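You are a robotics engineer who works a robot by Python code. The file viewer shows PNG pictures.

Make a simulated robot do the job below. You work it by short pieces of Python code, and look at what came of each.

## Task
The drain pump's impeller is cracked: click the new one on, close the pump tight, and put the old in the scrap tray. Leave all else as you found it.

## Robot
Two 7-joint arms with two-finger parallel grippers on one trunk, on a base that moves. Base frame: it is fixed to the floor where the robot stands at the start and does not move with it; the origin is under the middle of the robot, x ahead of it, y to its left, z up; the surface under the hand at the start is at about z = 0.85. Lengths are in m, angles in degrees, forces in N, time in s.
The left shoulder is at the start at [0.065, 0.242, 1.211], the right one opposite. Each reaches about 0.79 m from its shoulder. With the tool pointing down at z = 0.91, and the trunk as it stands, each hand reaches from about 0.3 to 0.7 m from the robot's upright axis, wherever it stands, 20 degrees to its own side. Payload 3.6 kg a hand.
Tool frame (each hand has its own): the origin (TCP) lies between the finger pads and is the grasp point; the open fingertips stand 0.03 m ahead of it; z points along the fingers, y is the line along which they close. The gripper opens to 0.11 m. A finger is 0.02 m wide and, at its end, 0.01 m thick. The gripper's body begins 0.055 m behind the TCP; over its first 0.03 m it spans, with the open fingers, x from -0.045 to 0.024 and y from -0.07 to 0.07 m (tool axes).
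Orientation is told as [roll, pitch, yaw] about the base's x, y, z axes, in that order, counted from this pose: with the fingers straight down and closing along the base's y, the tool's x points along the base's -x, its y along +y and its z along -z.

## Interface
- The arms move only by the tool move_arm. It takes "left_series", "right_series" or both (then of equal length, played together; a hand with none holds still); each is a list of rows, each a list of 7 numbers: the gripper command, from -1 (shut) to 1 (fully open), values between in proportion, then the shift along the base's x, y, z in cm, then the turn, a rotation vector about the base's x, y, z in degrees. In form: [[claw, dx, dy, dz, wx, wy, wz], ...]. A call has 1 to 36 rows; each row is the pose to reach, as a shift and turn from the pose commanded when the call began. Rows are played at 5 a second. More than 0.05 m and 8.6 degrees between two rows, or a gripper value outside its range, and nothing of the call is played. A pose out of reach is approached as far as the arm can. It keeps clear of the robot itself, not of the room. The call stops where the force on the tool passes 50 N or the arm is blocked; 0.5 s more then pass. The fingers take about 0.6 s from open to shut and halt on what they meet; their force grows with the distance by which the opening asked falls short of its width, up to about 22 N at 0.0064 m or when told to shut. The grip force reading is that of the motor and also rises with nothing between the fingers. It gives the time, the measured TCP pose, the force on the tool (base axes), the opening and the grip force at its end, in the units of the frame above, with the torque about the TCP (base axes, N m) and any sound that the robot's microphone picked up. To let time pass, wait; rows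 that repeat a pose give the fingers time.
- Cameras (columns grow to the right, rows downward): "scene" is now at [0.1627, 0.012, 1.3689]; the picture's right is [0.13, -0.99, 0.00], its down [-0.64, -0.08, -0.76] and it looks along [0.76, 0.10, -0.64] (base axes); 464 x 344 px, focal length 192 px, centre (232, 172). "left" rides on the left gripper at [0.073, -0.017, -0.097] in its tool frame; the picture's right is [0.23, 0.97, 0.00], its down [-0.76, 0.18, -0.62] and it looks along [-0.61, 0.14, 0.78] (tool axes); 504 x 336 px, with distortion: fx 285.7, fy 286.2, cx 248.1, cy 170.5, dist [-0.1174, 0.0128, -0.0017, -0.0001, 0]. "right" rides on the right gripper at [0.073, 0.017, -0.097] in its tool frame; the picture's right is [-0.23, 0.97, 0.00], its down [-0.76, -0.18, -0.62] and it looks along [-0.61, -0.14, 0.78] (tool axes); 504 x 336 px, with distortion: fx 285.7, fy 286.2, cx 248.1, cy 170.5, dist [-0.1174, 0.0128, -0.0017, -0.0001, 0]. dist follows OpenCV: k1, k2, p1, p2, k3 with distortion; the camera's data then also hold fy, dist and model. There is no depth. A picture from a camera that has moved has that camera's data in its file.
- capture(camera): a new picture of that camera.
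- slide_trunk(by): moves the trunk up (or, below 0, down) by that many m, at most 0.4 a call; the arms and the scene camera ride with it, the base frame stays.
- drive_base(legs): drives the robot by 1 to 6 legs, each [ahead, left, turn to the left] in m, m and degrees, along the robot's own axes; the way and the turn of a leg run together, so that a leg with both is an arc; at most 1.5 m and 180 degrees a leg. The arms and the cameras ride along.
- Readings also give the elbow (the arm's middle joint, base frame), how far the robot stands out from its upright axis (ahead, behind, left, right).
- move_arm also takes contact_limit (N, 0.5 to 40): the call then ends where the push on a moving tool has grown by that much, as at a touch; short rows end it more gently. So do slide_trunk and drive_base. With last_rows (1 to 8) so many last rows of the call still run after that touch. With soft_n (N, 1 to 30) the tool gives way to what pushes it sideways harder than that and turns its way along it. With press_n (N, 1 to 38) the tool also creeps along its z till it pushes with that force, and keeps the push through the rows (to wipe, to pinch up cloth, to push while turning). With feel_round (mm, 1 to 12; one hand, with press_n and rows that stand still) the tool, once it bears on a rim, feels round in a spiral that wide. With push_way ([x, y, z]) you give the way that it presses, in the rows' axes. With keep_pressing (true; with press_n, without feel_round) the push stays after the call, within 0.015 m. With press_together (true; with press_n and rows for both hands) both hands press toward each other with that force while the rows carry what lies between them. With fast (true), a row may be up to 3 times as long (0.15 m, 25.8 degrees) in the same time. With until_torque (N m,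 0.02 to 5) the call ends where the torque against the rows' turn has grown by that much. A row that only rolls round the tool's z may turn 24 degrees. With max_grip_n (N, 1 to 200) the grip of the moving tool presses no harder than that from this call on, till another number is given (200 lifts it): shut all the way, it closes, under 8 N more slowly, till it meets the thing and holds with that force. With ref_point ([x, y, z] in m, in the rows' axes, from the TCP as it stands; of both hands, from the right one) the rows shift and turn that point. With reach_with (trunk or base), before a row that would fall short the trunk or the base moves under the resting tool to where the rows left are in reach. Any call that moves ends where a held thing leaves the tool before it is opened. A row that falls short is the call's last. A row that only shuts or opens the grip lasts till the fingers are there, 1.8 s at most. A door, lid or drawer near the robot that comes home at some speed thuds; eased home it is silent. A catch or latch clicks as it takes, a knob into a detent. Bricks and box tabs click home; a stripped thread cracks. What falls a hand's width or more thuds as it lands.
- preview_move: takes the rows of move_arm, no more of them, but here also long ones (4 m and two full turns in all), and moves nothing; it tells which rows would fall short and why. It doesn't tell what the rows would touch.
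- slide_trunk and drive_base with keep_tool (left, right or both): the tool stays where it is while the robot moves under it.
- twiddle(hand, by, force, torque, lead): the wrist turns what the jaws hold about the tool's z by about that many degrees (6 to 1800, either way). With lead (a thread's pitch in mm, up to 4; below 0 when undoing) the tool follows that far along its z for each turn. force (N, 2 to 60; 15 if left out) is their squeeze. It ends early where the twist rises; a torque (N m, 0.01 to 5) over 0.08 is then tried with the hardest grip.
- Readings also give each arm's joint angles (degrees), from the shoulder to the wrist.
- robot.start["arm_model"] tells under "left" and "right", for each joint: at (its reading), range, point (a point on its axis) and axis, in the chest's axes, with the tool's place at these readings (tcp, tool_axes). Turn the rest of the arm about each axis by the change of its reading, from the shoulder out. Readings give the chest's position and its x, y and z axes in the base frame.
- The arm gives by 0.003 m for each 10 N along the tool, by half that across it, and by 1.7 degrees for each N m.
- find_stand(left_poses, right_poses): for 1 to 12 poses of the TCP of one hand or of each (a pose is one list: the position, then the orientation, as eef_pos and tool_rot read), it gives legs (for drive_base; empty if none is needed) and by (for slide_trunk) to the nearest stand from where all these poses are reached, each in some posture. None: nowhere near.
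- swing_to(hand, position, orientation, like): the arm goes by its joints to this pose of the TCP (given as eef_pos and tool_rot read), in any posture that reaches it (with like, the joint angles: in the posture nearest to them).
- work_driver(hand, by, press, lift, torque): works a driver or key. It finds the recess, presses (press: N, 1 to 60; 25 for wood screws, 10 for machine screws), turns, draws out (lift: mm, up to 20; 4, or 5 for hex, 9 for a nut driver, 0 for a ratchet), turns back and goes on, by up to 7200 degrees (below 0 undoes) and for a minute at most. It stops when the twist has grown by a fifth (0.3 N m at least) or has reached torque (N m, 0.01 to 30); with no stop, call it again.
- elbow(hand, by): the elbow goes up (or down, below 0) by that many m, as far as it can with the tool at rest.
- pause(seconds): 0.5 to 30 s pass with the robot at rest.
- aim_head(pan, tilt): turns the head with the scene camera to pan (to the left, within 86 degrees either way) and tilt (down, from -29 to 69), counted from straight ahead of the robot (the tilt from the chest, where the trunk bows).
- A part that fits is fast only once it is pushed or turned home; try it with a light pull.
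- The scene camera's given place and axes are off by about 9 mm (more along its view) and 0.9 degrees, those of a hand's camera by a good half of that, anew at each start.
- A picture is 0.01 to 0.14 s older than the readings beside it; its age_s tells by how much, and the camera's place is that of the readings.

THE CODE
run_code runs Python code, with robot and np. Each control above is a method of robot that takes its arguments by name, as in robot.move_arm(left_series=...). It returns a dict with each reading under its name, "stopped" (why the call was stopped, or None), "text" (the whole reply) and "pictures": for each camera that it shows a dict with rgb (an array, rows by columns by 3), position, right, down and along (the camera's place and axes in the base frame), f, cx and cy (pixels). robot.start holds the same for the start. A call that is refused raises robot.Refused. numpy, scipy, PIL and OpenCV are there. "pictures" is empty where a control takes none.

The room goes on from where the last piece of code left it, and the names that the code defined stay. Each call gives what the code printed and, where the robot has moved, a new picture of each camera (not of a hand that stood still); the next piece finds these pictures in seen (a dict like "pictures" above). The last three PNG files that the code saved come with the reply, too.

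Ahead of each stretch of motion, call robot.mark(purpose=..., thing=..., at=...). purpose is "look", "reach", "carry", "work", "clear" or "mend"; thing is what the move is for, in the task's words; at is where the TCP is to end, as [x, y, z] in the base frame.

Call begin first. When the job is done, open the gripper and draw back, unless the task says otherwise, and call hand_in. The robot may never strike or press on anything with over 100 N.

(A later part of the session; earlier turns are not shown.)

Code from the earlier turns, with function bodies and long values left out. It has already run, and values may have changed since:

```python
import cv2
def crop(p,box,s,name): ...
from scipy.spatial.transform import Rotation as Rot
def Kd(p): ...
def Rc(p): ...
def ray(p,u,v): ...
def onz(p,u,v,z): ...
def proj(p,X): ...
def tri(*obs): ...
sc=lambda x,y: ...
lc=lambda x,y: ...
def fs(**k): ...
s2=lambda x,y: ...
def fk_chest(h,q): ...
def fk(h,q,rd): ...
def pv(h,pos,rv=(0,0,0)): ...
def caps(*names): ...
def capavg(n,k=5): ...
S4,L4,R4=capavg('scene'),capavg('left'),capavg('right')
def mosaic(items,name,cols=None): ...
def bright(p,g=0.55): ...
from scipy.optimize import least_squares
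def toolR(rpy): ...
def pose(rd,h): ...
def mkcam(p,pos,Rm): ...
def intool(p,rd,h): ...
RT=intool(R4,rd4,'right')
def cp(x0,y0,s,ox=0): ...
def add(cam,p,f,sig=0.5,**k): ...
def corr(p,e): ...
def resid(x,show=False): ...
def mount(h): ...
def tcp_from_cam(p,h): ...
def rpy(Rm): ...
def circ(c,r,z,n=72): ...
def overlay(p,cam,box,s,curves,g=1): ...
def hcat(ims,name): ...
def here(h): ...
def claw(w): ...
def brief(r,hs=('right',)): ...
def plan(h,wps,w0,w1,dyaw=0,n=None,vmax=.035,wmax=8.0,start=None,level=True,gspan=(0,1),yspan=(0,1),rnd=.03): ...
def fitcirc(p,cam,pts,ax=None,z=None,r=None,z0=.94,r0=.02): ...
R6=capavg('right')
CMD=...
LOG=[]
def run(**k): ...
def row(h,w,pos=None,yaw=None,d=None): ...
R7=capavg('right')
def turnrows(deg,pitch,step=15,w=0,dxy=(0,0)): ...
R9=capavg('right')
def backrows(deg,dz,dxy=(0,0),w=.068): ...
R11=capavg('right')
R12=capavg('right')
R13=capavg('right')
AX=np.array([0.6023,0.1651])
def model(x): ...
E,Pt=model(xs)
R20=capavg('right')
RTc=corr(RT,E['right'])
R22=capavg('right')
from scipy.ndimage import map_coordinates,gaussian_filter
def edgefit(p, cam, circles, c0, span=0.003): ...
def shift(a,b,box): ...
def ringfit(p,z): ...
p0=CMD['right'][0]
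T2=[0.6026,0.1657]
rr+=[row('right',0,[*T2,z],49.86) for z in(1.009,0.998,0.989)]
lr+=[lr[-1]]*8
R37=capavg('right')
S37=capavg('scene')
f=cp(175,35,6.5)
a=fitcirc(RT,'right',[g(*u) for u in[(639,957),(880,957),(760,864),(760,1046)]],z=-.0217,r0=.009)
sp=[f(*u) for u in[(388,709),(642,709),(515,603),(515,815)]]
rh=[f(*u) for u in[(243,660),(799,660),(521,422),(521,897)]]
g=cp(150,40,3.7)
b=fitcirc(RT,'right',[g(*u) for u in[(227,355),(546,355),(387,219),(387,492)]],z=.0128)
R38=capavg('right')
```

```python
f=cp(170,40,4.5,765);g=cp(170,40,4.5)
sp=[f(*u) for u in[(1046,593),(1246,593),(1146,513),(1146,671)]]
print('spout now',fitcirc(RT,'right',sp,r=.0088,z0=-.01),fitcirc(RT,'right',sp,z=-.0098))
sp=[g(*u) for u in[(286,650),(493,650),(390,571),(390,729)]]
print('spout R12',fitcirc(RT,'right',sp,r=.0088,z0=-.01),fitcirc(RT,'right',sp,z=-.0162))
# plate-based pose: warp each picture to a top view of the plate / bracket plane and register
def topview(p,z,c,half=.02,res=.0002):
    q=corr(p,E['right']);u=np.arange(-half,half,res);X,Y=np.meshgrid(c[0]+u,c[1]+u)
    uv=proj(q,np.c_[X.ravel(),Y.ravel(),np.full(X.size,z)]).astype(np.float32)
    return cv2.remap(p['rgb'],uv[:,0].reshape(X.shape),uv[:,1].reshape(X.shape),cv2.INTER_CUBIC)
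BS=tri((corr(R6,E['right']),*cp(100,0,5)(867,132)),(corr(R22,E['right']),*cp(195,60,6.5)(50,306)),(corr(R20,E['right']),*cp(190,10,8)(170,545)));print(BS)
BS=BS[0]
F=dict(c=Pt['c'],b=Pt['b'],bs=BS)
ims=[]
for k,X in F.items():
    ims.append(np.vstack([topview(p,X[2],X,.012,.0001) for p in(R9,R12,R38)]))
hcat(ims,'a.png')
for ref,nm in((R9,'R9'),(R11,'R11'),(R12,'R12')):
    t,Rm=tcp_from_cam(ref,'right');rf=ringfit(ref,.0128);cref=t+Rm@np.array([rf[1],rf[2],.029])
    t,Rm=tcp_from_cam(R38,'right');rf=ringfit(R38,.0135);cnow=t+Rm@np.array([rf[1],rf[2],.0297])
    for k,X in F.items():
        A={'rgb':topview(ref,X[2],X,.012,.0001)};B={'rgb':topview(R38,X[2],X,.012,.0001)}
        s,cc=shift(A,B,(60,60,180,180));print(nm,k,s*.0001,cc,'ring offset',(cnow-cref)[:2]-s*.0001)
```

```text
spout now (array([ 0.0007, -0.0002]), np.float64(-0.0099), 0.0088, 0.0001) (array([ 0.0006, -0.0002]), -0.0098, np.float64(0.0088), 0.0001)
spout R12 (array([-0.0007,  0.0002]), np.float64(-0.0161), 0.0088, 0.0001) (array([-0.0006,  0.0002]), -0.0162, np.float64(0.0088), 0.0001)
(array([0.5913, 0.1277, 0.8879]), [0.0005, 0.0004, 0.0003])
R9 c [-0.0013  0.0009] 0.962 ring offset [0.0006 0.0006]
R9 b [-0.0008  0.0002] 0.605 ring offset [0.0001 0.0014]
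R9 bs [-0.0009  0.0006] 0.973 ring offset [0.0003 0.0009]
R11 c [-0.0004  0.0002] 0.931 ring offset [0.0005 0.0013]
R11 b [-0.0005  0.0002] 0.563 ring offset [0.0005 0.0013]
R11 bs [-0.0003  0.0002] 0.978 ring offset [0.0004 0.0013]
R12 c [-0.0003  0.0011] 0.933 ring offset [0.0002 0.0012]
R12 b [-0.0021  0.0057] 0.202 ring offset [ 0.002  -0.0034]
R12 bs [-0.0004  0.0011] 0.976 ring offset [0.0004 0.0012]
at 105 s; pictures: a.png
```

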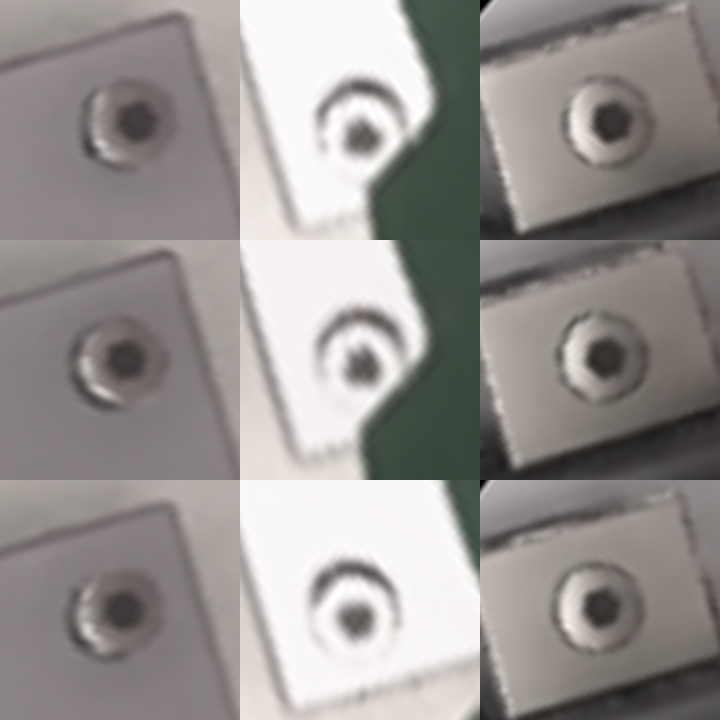

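```python
CMD['right']=(np.array([0.6032,0.1657,0.9695]),toolR([0,0,49.86]))
def ringoff(p,zr=.0135):
    o=[]
    for ref in(R11,R12):
        t,Rm=tcp_from_cam(ref,'right');rf=ringfit(ref,.0128);cref=t+Rm@np.array([rf[1],rf[2],.029])
        t,Rm=tcp_from_cam(p,'right');rf=ringfit(p,zr);cnow=t+Rm@np.array([rf[1],rf[2],zr+.0162])
        for k in('c','bs'):
            X=F[k];s,cc=shift({'rgb':topview(ref,X[2],X,.012,.0001)},{'rgb':topview(p,X[2],X,.012,.0001)},(60,60,180,180));o.append((cnow-cref)[:2]-s*.0001)
    return np.array(o)
r=run(right_series=[[-1,-.04,-.12,z,0,0,0] for z in (.04,-.05,-.2,-.35,-.5,-.65,-.8,-.95)],contact_limit=5)
R39=capavg('right');print(ringoff(R39))
mosaic([(R12,(170,40,340,220),4.5),(R39,(170,40,340,220),4.5)],'a.png')
```

```text
t 106.8 stopped stopped in row 6 (right hand): the force on the tool changed by as much as was asked; the commanded pose now lies on the row's line, as far along as the tool got
right eef_pos=[0.6051, 0.1655, 0.9699] tool_rot=[0.5, 0.2, 49.6] wrist_force=[0.8, 0.3, 1.6] ft_torque=[-0.02, 0.02, -0.05] gripper_width=0.0557 grasp_force=22.1 joint angles=[91.9, 28.5, -94.8, 119.4, -129.6, 103.5, -152.3] elbow=[0.6747, -0.1133, 1.1839]
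   right joints allow a turn about the tool's z of : [350.0, -30.0]
   stopped in row 6 (right hand) : the force on the tool changed by as much as was asked; the commanded pose now lies on the row's line, as far along as the tool got
  cam [0.6046 0.1652 0.9682] [ 0.42  0.24 49.69] cmd [0.6028 0.1645 0.96  ] [ 0.    0.   49.86]
  cmd reset
[[0.0011 0.0002]
 [0.0006 0.0004]
 [0.0008 0.0001]
 [0.0005 0.0002]]
at 107 s; pictures: scene, a.png
```

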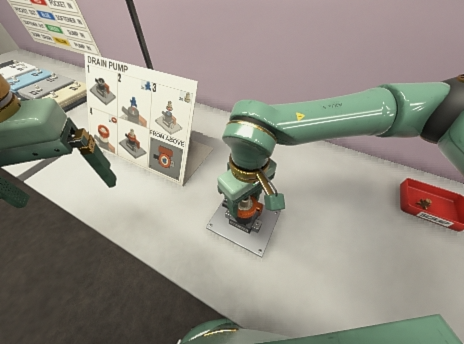

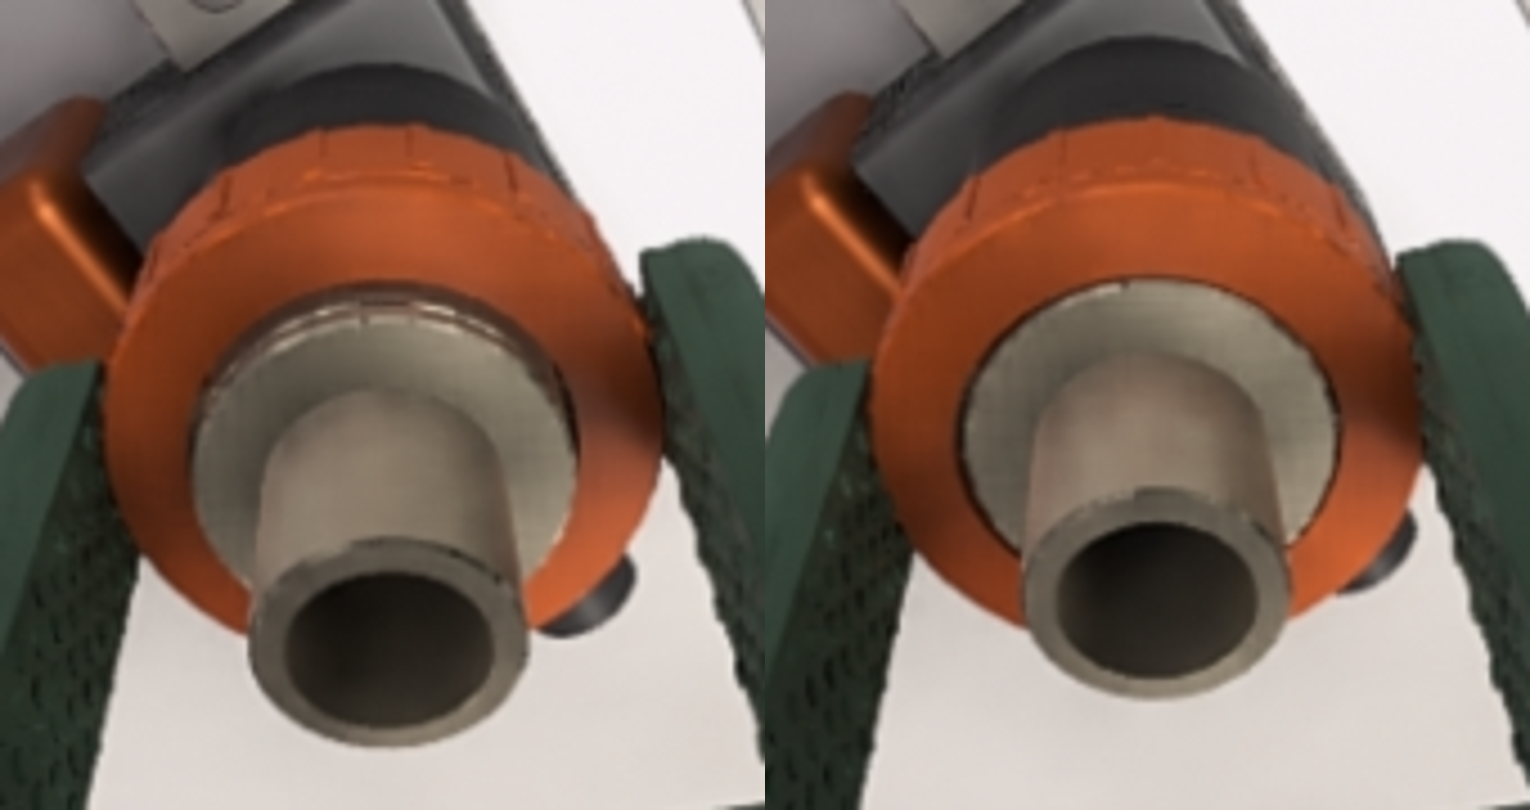

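```python
def featpix(p,k,ref=R39):
    X=F[k];s,cc=shift({'rgb':topview(ref,X[2],X,.012,.0001)},{'rgb':topview(p,X[2],X,.012,.0001)},(72,72,150,150) if k=='b' else (60,60,180,180))
    return proj(corr(p,E['right']),X+np.r_[s*.0001,0])[0],cc
def vpose(p):
    t,Rm=tcp_from_cam(p,'right');U={k:featpix(p,k) for k in F}
    def res(x):
        R2=Rot.from_rotvec(x[3:]).as_matrix()@Rm;o=[]
        for k,(u,cc) in U.items(): o+=list((proj(RTc,R2.T@(F[k]-t-x[:3]))[0]-u)/.1)
        return np.r_[o,x[:3]/.002,x[3:]/np.radians(.08)]
    s=least_squares(res,np.zeros(6),x_scale=.001);return t+s.x[:3],Rot.from_rotvec(s.x[3:]).as_matrix()@Rm,round(s.cost,1),[c for u,c in U.values()]
def ringfit3(p):
    # sub-pixel outer and inner edge of the collar's top face
    im=gaussian_filter(p['rgb'].astype(float),(.5,.5,0));o=im[...,0]-im[...,1];pts=[]
    for r_,angs,sg in((.0286,np.r_[125:160:4,228:258:4],-1),(.0196,np.r_[-95:125:8],1)):
        for a in np.radians(angs):
            rr=r_+np.linspace(-.0028,.0028,57);uv=proj(RTc,np.c_[.0007+rr*np.cos(a),rr*np.sin(a),np.full(57,.013)])
            v=map_coordinates(o,uv.T[::-1],order=3);i=np.argmax(sg*np.gradient(v));pts.append((uv[i],r_))
    s=least_squares(lambda x:[(np.linalg.norm(onz(RTc,*u,x[2])[:2]-x[:2])-r_)/.0002 for u,r_ in pts],[0,0,.013],x_scale=.001,loss='soft_l1');return s.x
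for n,p,z in(('R9',R9,.0128),('R11',R11,.0128),('R12',R12,.0128),('R13',R13,.0128),('R37',R37,.0135),('R38',R38,.0135),('R39',R39,.0135)):
    t,Rm,c,cc=vpose(p);x=ringfit3(p);print(n,t,rpy(Rm).round(2),c,cc,'ring in tool',x,'ring bottom',t+Rm@(x+[0,0,.016]))
```

```text
Traceback (most recent call last):
  File "code58", line 21, in <module>
    t,Rm,c,cc=vpose(p);x=ringfit3(p);print(n,t,rpy(Rm).round(2),c,cc,'ring in tool',x,'ring bottom',t+Rm@(x+[0,0,.016]))
              ~~~~~^^^
  File "code58", line 6, in vpose
    t,Rm=tcp_from_cam(p,'right');U={k:featpix(p,k) for k in F}
                                      ~~~~~~~^^^^^
  File "code58", line 3, in featpix
    X=F[k];s,cc=shift({'rgb':topview(ref,X[2],X,.012,.0001)},{'rgb':topview(p,X[2],X,.012,.0001)},(72,72,150,150) if k=='b' else (60,60,180,180))
                ~~~~~^^^^^^^^^^^^^^^^^^^^^^^^^^^^^^^^^^^^^^^^^^^^^^^^^^^^^^^^^^^^^^^^^^^^^^^^^^^^^^^^^^^^^^^^^^^^^^^^^^^^^^^^^^^^^^^^^^^^^^^^^^^^
  File "code49", line 8, in shift
    cc,M=cv2.findTransformECC(A[y0:y1,x0:x1],B,M,cv2.MOTION_TRANSLATION,(3,100,1e-6),None,3);return (M[:,2]-[x0,y0]).round(2),round(cc,3)
         ~~~~~~~~~~~~~~~~~~~~^^^^^^^^^^^^^^^^^^^^^^^^^^^^^^^^^^^^^^^^^^^^^^^^^^^^^^^^^^^^^^^
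cv2.error: OpenCV(4.12.0) /io/opencv/modules/video/src/ecc.cpp:589: error: (-7:Iterations do not converge) The algorithm stopped before its convergence. The correlation is going to be minimized. Images may be uncorrelated or non-overlapped in function 'findTransformECC'
at 107 s; pictures: none, as the robot has not moved
```

```python
def tm(A,B,box):
    A=cv2.cvtColor(A,cv2.COLOR_RGB2GRAY);B=cv2.cvtColor(B,cv2.COLOR_RGB2GRAY);x0,y0,x1,y1=box
    M=cv2.matchTemplate(B,A[y0:y1,x0:x1],cv2.TM_CCOEFF_NORMED);y,x=np.unravel_index(M.argmax(),M.shape);return np.array([x-x0,y-y0],float),round(float(M.max()),2)
def featpix(p,k,ref=R39):
    X=F[k];s,cc=tm(topview(ref,X[2],X,.012,.00005),topview(p,X[2],X,.012,.00005),(130,130,340,310) if k=='b' else (120,120,360,360))
    return proj(corr(p,E['right']),X+np.r_[s*.00005,0])[0],cc
for n,p,z in(('R9',R9,.0128),('R11',R11,.0128),('R12',R12,.0128),('R13',R13,.0128),('R37',R37,.0135),('R38',R38,.0135),('R39',R39,.0135)):
    t,Rm,c,cc=vpose(p);x=ringfit3(p);print(n,t,rpy(Rm).round(2),c,cc,'ring in tool',x,'ring bottom',t+Rm@(x+[0,0,.016]))
```

```text
R9 [0.6041 0.1654 0.9586] [ 0.27 -0.18 53.49] 3.3 [0.94, 0.78, 0.97] ring in tool [0.0021 0.0001 0.0119] ring bottom [0.6027 0.164  0.9307]
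R11 [0.6034 0.1645 0.9608] [ 0.27  0.13 53.48] 2.8 [0.92, 0.76, 0.98] ring in tool [0.0009 0.0002 0.0125] ring bottom [0.6026 0.1639 0.9323]
R12 [0.603  0.1641 0.9627] [ 0.35  0.07 53.32] 1.3 [0.93, 0.82, 0.97] ring in tool [0.0002 0.0002 0.0127] ring bottom [0.6026 0.1641 0.934 ]
R13 [0.603  0.1641 0.9627] [ 0.43  0.14 53.4 ] 2.7 [0.92, 0.78, 0.97] ring in tool [0.0002 0.0002 0.0127] ring bottom [0.6026 0.1641 0.934 ]
R37 [0.6035 0.1656 0.9887] [ 0.39  0.13 49.69] 1.3 [0.94, 0.96, 0.98] ring in tool [0.0001 0.0001 0.0146] ring bottom [0.6032 0.1657 0.958 ]
R38 [0.6045 0.1664 0.9688] [ 0.35  0.19 49.68] 3.8 [0.95, 0.97, 0.98] ring in tool [0.0002 0.     0.0146] ring bottom [0.6041 0.1663 0.9382]
R39 [0.6046 0.1652 0.9682] [ 0.42  0.24 49.68] 0.0 [1.0, 1.0, 1.0] ring in tool [-0.0008 -0.      0.0156] ring bottom [0.6048 0.1658 0.9366]
at 107 s; pictures: none, as the robot has not moved
```

```python
CMD['right']=(np.array([0.6028,0.1645,0.9690]),toolR([0,0,49.86]))
r=run(right_series=[[-1,-.14,-.09,z,0,0,0] for z in (.05,-.05,-.2,-.35,-.5,-.65,-.8,-.95)],contact_limit=5)
R40=capavg('right');t,Rm,c,cc=vpose(R40);print(t,rpy(Rm).round(2),c,cc)
mosaic([(R12,(170,40,340,220),4.5),(R40,(170,40,340,220),4.5)],'a.png')
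```

```text
t 108.6 stopped stopped in row 7 (right hand): the force on the tool changed by as much as was asked; the commanded pose now lies on the row's line, as far along as the tool got
right eef_pos=[0.6036, 0.1651, 0.9668] tool_rot=[0.3, 0.1, 49.6] wrist_force=[1.4, -0.3, 1.3] ft_torque=[-0.03, -0.04, 0.02] gripper_width=0.0557 grasp_force=22.3 joint angles=[91.6, 28.5, -95.2, 119.8, -130.1, 103.1, -151.8] elbow=[0.6745, -0.1186, 1.1822]
   right joints allow a turn about the tool's z of : [350.0, -30.0]
   stopped in row 7 (right hand) : the force on the tool changed by as much as was asked; the commanded pose now lies on the row's line, as far along as the tool got
  cam [0.6021 0.164  0.9661] [ 0.27  0.   49.74] cmd [0.6014 0.1636 0.9595] [ 0.    0.   49.86]
  cmd reset
[0.603  0.1641 0.9651] [ 0.31  0.06 49.72] 1.8 [0.95, 0.98, 0.98]
at 109 s; pictures: scene, right, a.png
```

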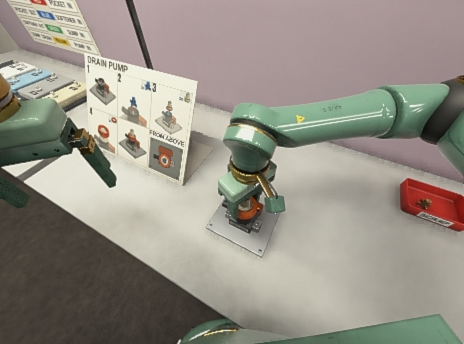

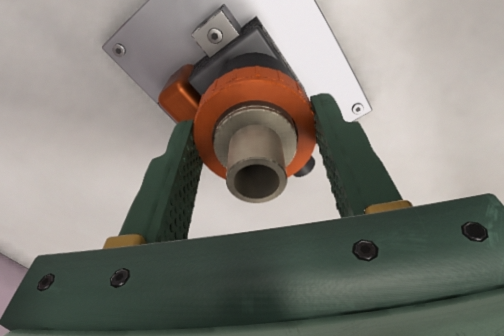

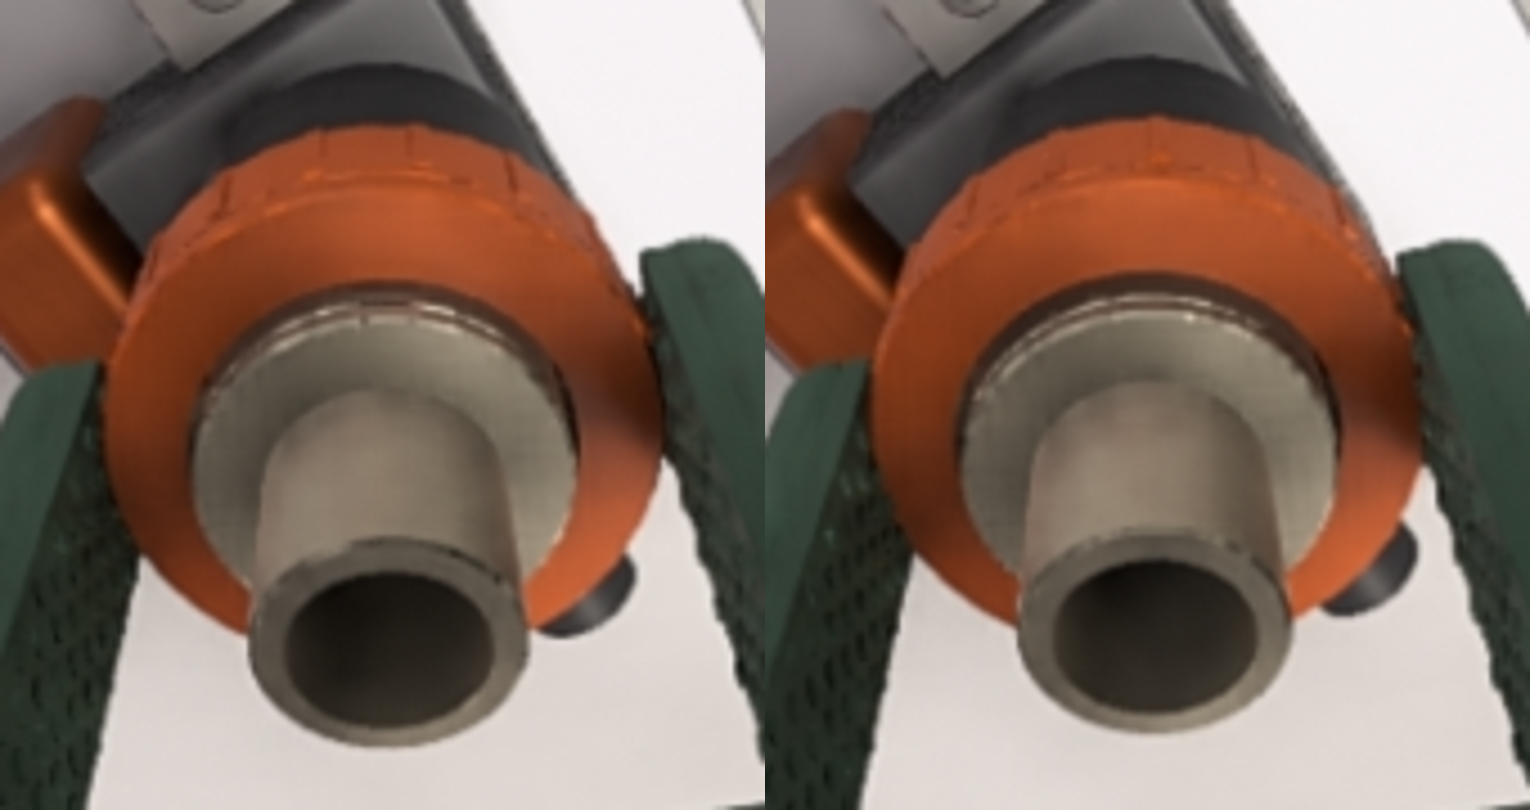

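```python
CMD['right']=(np.array([0.6014,0.1636,0.9657]),toolR([0,0,49.86]))
robot.mark(purpose='work',thing="the pump's orange collar (screw on tight)",at=[0.602,0.1645,0.9595])
def screwrows(deg,press=0,step=17.5,dxy=(0,0)):
    rows=turnrows(-deg,2,step)
    for i,x in enumerate(rows):
        x[3]-=press*100*min(1,(i+1)/2);x[1]=dxy[0]*100*(i+1)/len(rows);x[2]=dxy[1]*100*(i+1)/len(rows)
    return rows
rows=screwrows(300,.0015,15,(0.0006,0.0010))
print(robot.preview_move(right_series=rows)['text'])
r=run(right_series=rows,until_torque=0.4)
R41=capavg('right')
mosaic([(R40,(170,40,340,220),4.5),(R41,(170,40,340,220),4.5)],'a.png')
```

```text
every row is in reach
t 113.0 stopped None
right eef_pos=[0.6042, 0.1648, 0.9631] tool_rot=[0.5, 0.3, 109.6] wrist_force=[2.8, -3.7, 3.9] ft_torque=[0.0, 0.02, 0.07] gripper_width=0.0557 grasp_force=22.2 joint angles=[77.9, 27.7, -80.8, 119.2, -146.6, 122.0, 135.9] elbow=[0.6636, -0.1118, 1.1257]
   right joints allow a turn about the tool's z of : [50.0, -330.0]
  cam [0.603  0.1644 0.9646] [  0.44   0.16 109.55] cmd [0.602  0.1646 0.9625] [  0.     0.   109.86]
at 113 s; pictures: scene, right, a.png
```

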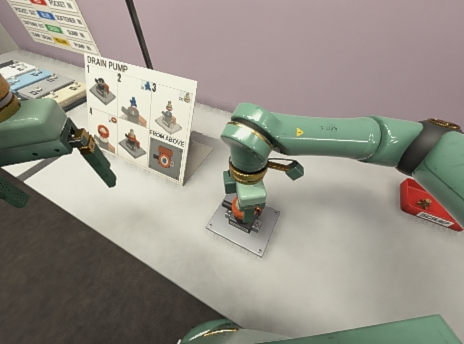

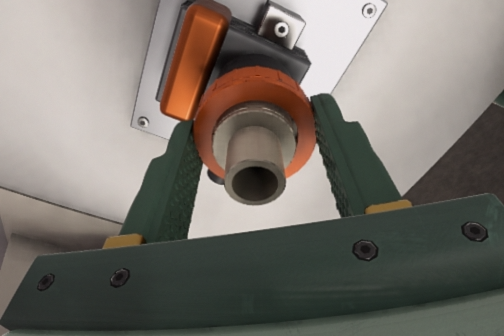

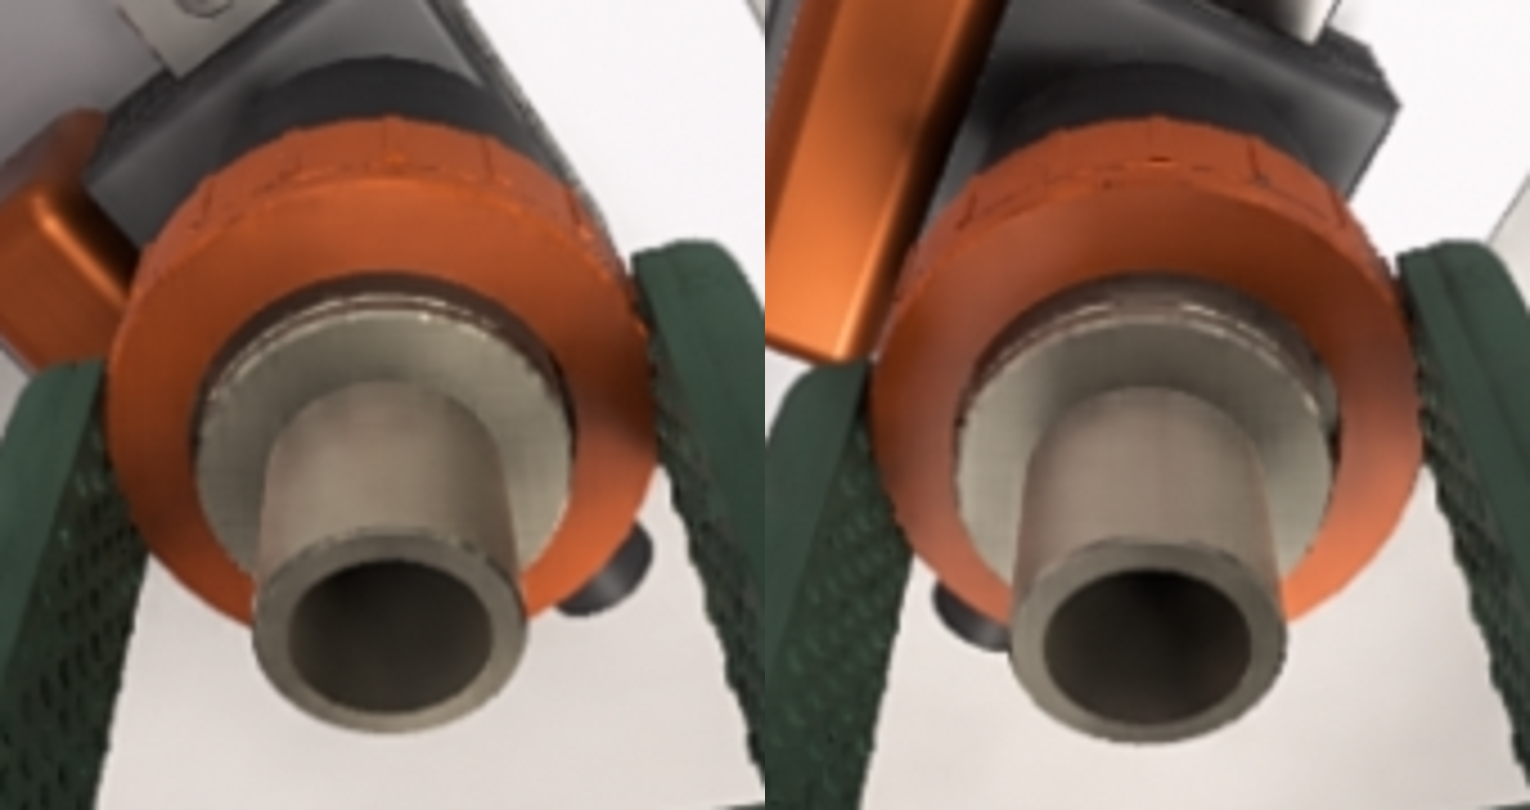

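```python
tot_in=300
for i in range(2):
    r=run(right_series=backrows(300,0.0005,(0.0002,0) if i==0 else (0,0)))
    if r['stopped']:break
    r=run(right_series=screwrows(300,.0005,20),until_torque=0.4);tot_in+=300
    if r['stopped']:break
R42=capavg('right');print(tot_in)
mosaic([(R7,(170,40,340,220),4.5),(R42,(170,40,340,220),4.5)],'a.png')
```

```text
t 118.8 stopped None
right eef_pos=[0.6038, 0.1653, 0.9626] tool_rot=[0.2, 0.2, 49.7] wrist_force=[-1.1, 0.2, 1.9] ft_torque=[-0.02, 0.01, -0.03] gripper_width=0.0557 grasp_force=21.8 joint angles=[113.3, 22.1, -118.8, 119.4, -107.8, 74.5, -139.5] elbow=[0.6707, -0.085, 1.2825]
   right joints allow a turn about the tool's z of : [350.0, -30.0]
  cam [0.6016 0.1647 0.9642] [ 0.15  0.07 49.77] cmd [0.6022 0.1646 0.963 ] [ 0.    0.   49.86]
t 122.3 stopped None
right eef_pos=[0.6045, 0.1662, 0.9619] tool_rot=[0.3, 0.2, 109.1] wrist_force=[-1.6, 0.0, 3.3] ft_torque=[0.04, -0.03, 0.06] gripper_width=0.0557 grasp_force=22.4 joint angles=[77.9, 27.8, -81.3, 119.2, -146.4, 121.3, 136.7] elbow=[0.6628, -0.1151, 1.1207]
   right joints allow a turn about the tool's z of : [50.0, -330.0]
  cam [0.6032 0.1649 0.9623] [  0.2    0.11 109.18] cmd [0.6022 0.1646 0.9609] [  0.     0.   109.86]
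t 127.0 stopped None
right eef_pos=[0.6044, 0.1648, 0.9632] tool_rot=[0.0, 0.3, 49.7] wrist_force=[-2.5, -0.2, 1.4] ft_torque=[0.05, 0.0, -0.02] gripper_width=0.0557 grasp_force=22.1 joint angles=[113.5, 21.7, -119.2, 119.0, -107.3, 74.2, -139.5] elbow=[0.6674, -0.0842, 1.284]
   right joints allow a turn about the tool's z of : [350.0, -30.0]
  cam [0.6032 0.1654 0.9608] [-0.04  0.39 49.78] cmd [0.6022 0.1646 0.9614] [ 0.    0.   49.86]
t 130.5 stopped None
right eef_pos=[0.6033, 0.1658, 0.9606] tool_rot=[-0.1, 0.4, 109.6] wrist_force=[-0.9, 2.6, 5.5] ft_torque=[-0.08, 0.03, 0.04] gripper_width=0.0557 grasp_force=21.8 joint angles=[78.0, 27.8, -81.9, 119.2, -146.4, 120.5, 136.9] elbow=[0.6635, -0.1153, 1.1236]
   right joints allow a turn about the tool's z of : [50.0, -330.0]
  cam [0.6022 0.1664 0.9613] [ -0.09   0.22 109.62] cmd [0.6022 0.1646 0.9592] [  0.     0.   109.86]
900
at 130 s; pictures: scene, right, a.png
```

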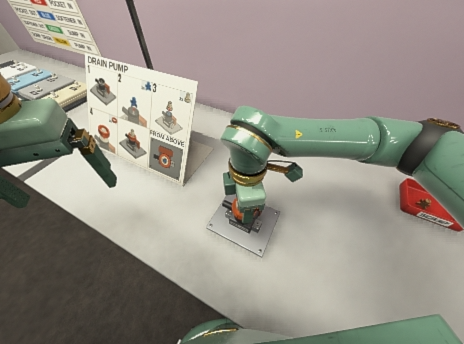

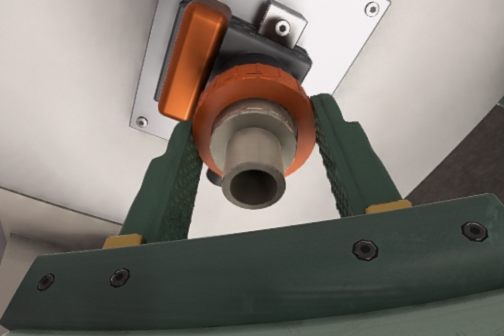

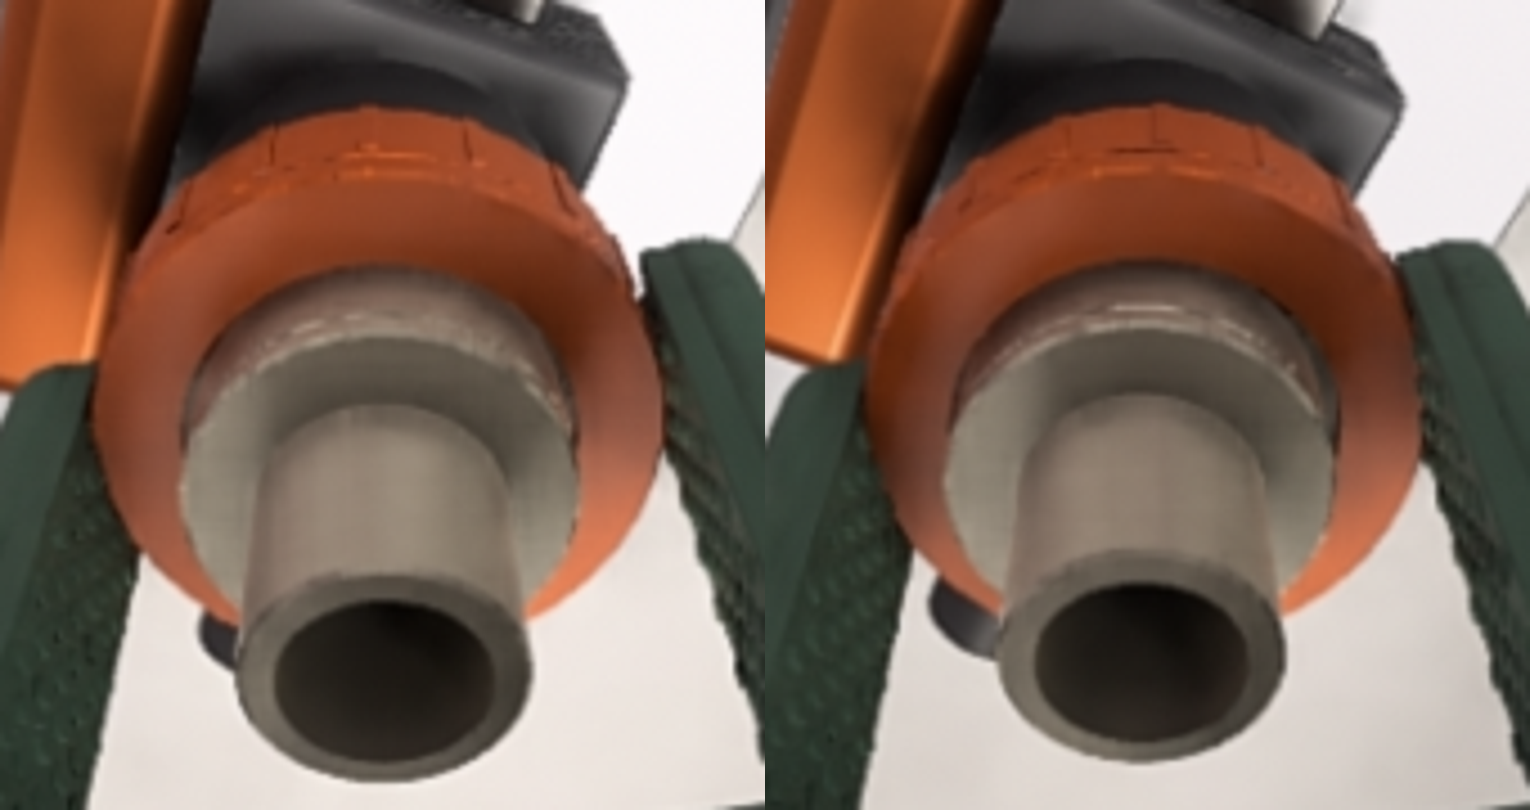

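```python
r=run(right_series=backrows(300,0.0008,(0,0.0002)))
angs=list(np.arange(20,121,20))+[132,142]+list(np.arange(148,290,5.5))
rows=[[-1,0,0,-.03-0.2*a/360,0,0,-float(a)] for a in angs];print(len(rows))
c0=CMD['right']
r=run(right_series=rows,until_torque=0.45)
R43=capavg('right')
mosaic([(R7,(170,40,340,220),4.5),(R43,(170,40,340,220),4.5)],'a.png')
```

```text
t 135.5 stopped None
right eef_pos=[0.6048, 0.1653, 0.9609] tool_rot=[0.4, 0.2, 49.7] wrist_force=[1.9, -1.2, 1.5] ft_torque=[0.04, -0.04, 0.0] gripper_width=0.0557 grasp_force=21.9 joint angles=[113.3, 21.8, -119.6, 119.1, -107.5, 73.4, -139.2] elbow=[0.6729, -0.084, 1.2809]
   right joints allow a turn about the tool's z of : [350.0, -30.0]
  cam [0.6024 0.1641 0.9604] [ 0.27  0.08 49.84] cmd [0.6022 0.1648 0.96  ] [ 0.    0.   49.86]
34
t 141.0 stopped stopped in row 25 (right hand): the torque grew by the amount asked; the commanded pose is now the measured one
right eef_pos=[0.6027, 0.1644, 0.9592] tool_rot=[0.3, 0.1, -179.4] wrist_force=[-2.7, 0.5, 0.7] ft_torque=[0.05, 0.0, -0.34] gripper_width=0.0556 grasp_force=22.6 joint angles=[88.9, 28.1, -93.8, 119.3, -133.5, 105.7, 76.1] elbow=[0.6738, -0.1125, 1.1723]
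   right joints allow a turn about the tool's z of : [120.0, -260.0]
   stopped in row 25 (right hand) : the torque grew by the amount asked; the commanded pose is now the measured one
  cam [0.6014 0.1657 0.9596] [   0.26    0.19 -179.47] cmd [0.6022 0.1648 0.9581] [  0.     0.   124.36]
  cmd reset
at 141 s; pictures: scene, right, a.png
```

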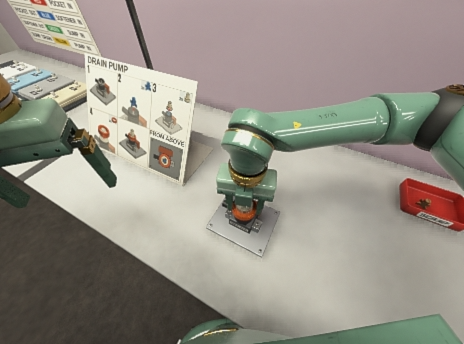

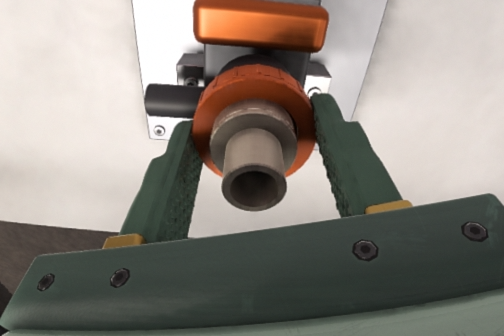

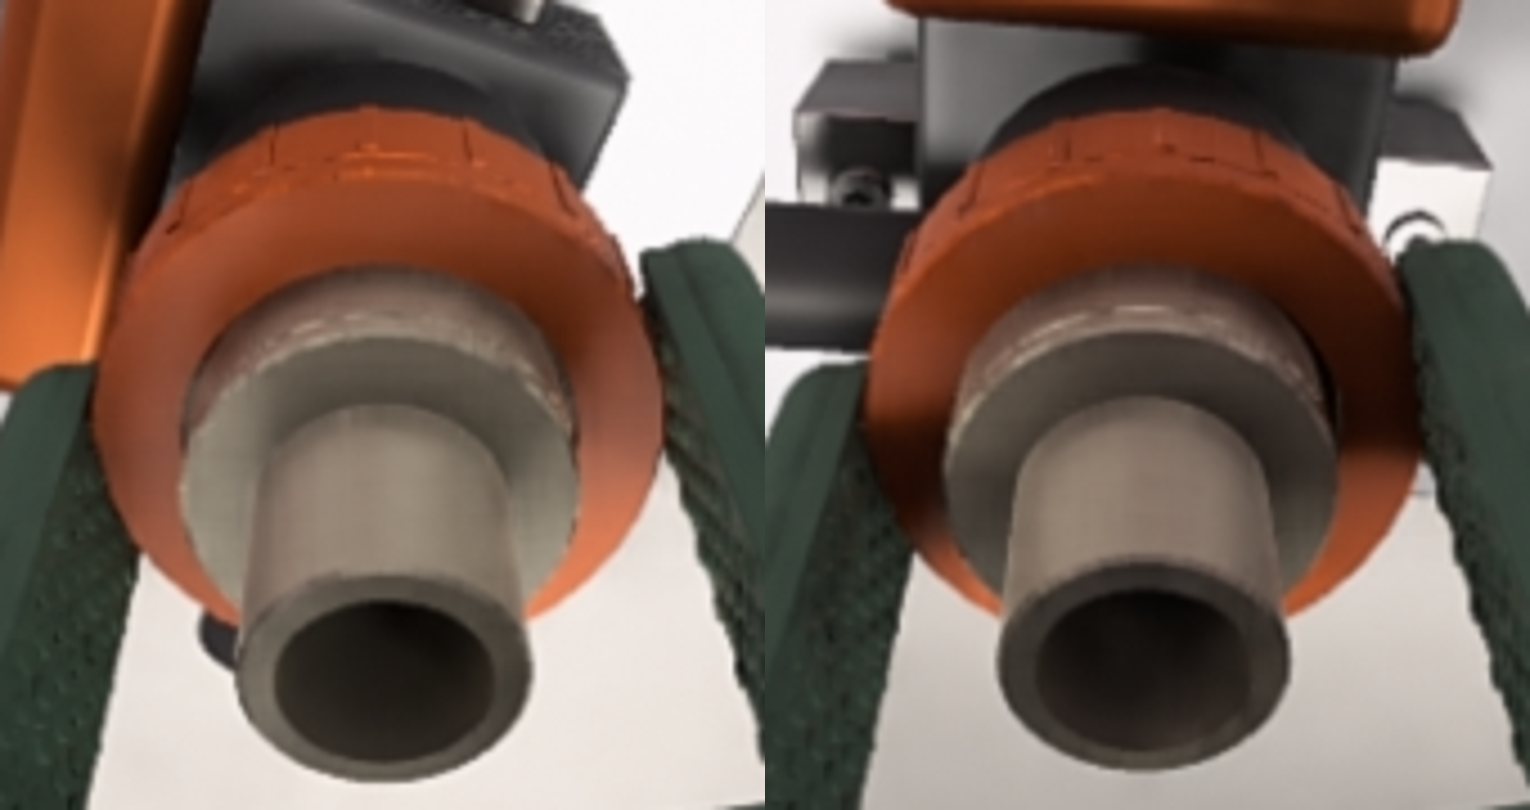

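```python
r=run(right_series=[[-1,0,0,0,0,0,-a] for a in (0.7,1.4,2.1)])
R44=capavg('right')
print('ribs',shift(R43,R44,(222,62,290,80)),'coil',shift(R43,R44,(190,5,330,55)))
```

```text
t 141.8 stopped None
right eef_pos=[0.6027, 0.1644, 0.9591] tool_rot=[0.2, 0.1, -179.5] wrist_force=[0.7, 3.1, 2.5] ft_torque=[-0.22, -0.13, 0.35] gripper_width=0.0556 grasp_force=21.4 joint angles=[88.8, 28.2, -93.7, 119.5, -133.6, 105.6, 76.3] elbow=[0.6752, -0.1136, 1.1689]
   right joints allow a turn about the tool's z of : [120.0, -260.0]
  cam [0.6014 0.1648 0.9603] [   0.2     0.13 -179.63] cmd [0.6014 0.1657 0.9596] [  0.26   0.19 178.43]
ribs (array([0.12, 0.01]), 0.996) coil (array([-0.  , -0.07]), 1.0)
at 142 s; pictures: scene
```

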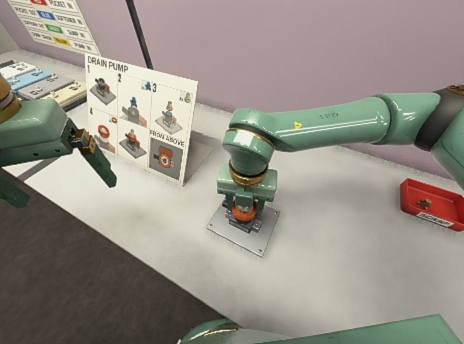

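```python
r=run(right_series=[[-1,0,0,0,0,0,-a] for a in (0.7,1.3)])
R45=capavg('right')
print('ribs',shift(R43,R45,(222,62,290,80)),'coil',shift(R43,R45,(190,5,330,55)))
```

```text
t 142.4 stopped None
right eef_pos=[0.6026, 0.1644, 0.9591] tool_rot=[0.0, 0.2, 178.7] wrist_force=[1.8, 1.1, 2.2] ft_torque=[-0.22, -0.11, 0.54] gripper_width=0.0556 grasp_force=22.0 joint angles=[88.6, 28.2, -93.5, 119.5, -133.9, 105.9, 77.9] elbow=[0.6696, -0.1152, 1.1675]
   right joints allow a turn about the tool's z of : [110.0, -270.0]
  cam [0.6025 0.1646 0.9586] [  0.18   0.18 178.75] cmd [0.6014 0.1657 0.9596] [  0.26   0.19 177.13]
ribs (array([ 0.24, -0.11]), 0.991) coil (array([-2.04,  0.33]), 0.983)
at 142 s; pictures: scene
```

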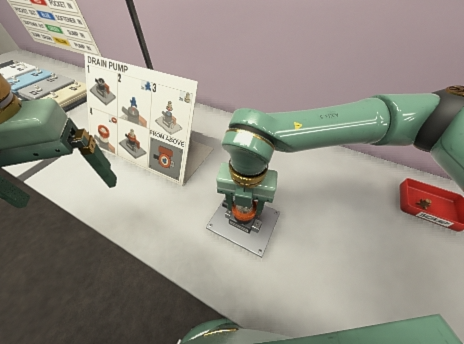

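```python
r=run(right_series=[[-1,0,0,0,0,0,-a] for a in (1,2,3,4,5)],until_torque=0.25)
R46=capavg('right')
print('ribs',shift(R43,R46,(222,62,290,80)))
```

```text
t 144.0 stopped None
right eef_pos=[0.6026, 0.1645, 0.959] tool_rot=[0.1, 0.3, 174.4] wrist_force=[0.2, 0.0, -0.1] ft_torque=[-0.29, 0.04, 0.78] gripper_width=0.0556 grasp_force=22.0 joint angles=[88.0, 28.2, -92.8, 119.4, -134.6, 106.7, 81.7] elbow=[0.673, -0.1174, 1.1679]
   right joints allow a turn about the tool's z of : [110.0, -270.0]
  cam [0.6015 0.1663 0.9586] [  0.16   0.18 174.43] cmd [0.6014 0.1657 0.9596] [  0.26   0.19 172.13]
ribs (array([ 0.23, -0.27]), 0.987)
at 144 s; pictures: scene, right
```

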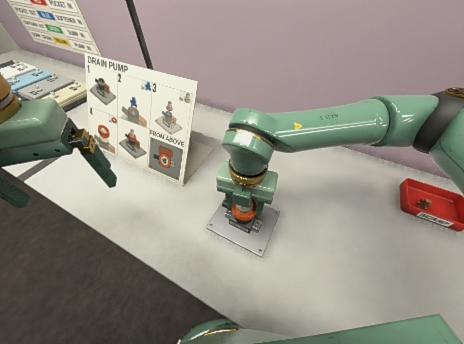

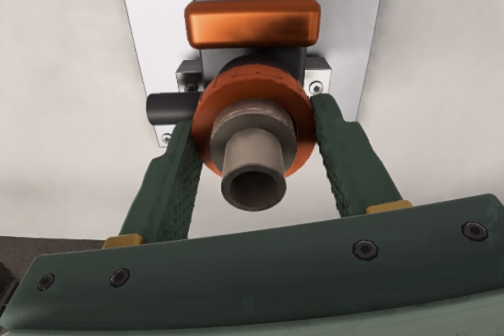

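```python
r=run(right_series=[[-1,0,0,0,0,0,-a] for a in (1.2,2.4,3.6,4.8,5.8,6.6)],until_torque=0.3)
R47=capavg('right')
print('ribs',shift(R43,R47,(222,62,290,80)))
```

```text
t 146.3 stopped None
right eef_pos=[0.6044, 0.1646, 0.9589] tool_rot=[0.2, 0.2, 168.0] wrist_force=[1.9, 1.9, 0.2] ft_torque=[0.18, -0.03, 0.84] gripper_width=0.0565 grasp_force=21.8 joint angles=[87.1, 28.4, -91.8, 119.4, -135.5, 107.8, 87.2] elbow=[0.6719, -0.1146, 1.1613]
   right joints allow a turn about the tool's z of : [100.0, -280.0]
  cam [0.6038 0.166  0.9596] [  0.11   0.15 168.08] cmd [0.6014 0.1657 0.9596] [  0.26   0.19 165.53]
ribs (array([0.52, 2.12]), 0.969)
at 146 s; pictures: scene, right
```

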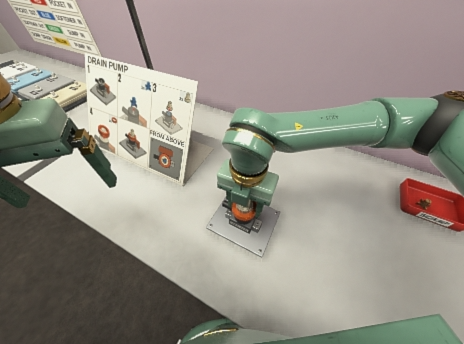

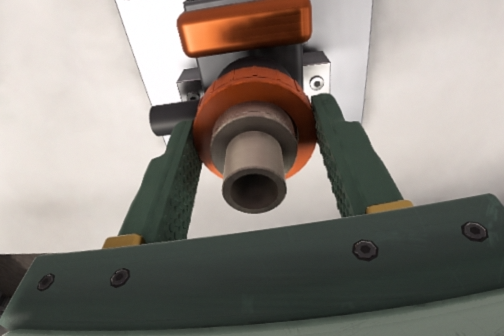

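```python
robot.mark(purpose='clear',thing='the closed pump',at=[0.61,0.10,1.11])
rows=[[claw(.068),0,0,0,0,0,2],[claw(.08),0,0,0,0,0,2]]+plan('right',[[0.602,0.165,1.05],[0.61,0.10,1.11]],.08,.11,dyaw=2,yspan=(0,.01),start=CMD['right'],n=8)
r=run(right_series=rows)
R48=capavg('right');S48=capavg('scene')
cs=[circ(AX,.0116,.980),circ(AX,.0286,.9456),circ(AX,.029,.9296)]
hcat([overlay(R48,'right',(100,0,300,140),5,[]),overlay(S48,'scene',(384,160,464,245),7,[])],'a.png')
mosaic([(S4,(200,180,290,262),8.5),(S48,(200,180,290,262),8.5)],'b.png')
for n,b in dict(ring=(230,192,262,224),card=(95,60,190,170),tray=(398,175,420,215)).items():print(n,shift(S4,S48,b))
print([ (x['clock'],x['heard']) for x in LOG if 'heard' in x])
```

```text
t 148.8 stopped None
right eef_pos=[0.6111, 0.1011, 1.1106] tool_rot=[-0.2, 0.0, 168.3] wrist_force=[0.4, -1.2, 0.6] ft_torque=[-0.03, 0.01, 0.0] gripper_width=0.1091 grasp_force=0.1 joint angles=[104.9, 40.6, -80.2, 126.8, -118.2, 121.5, 76.0] elbow=[0.6569, -0.182, 1.2566]
   right joints allow a turn about the tool's z of : [120.0, -250.0]
  cam [0.6098 0.1007 1.1103] [ -0.15   0.04 168.31] cmd [0.61 0.1  1.11] [  0.     0.   167.53]
ring (array([-0.15,  0.06]), 0.99)
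card (array([0.39, 0.37]), 0.863)
tray (array([-0.56,  0.21]), 0.982)
[(68.2, 'pop'), (86.8, 'snap')]
at 149 s; pictures: scene, right, a.png, b.png
```

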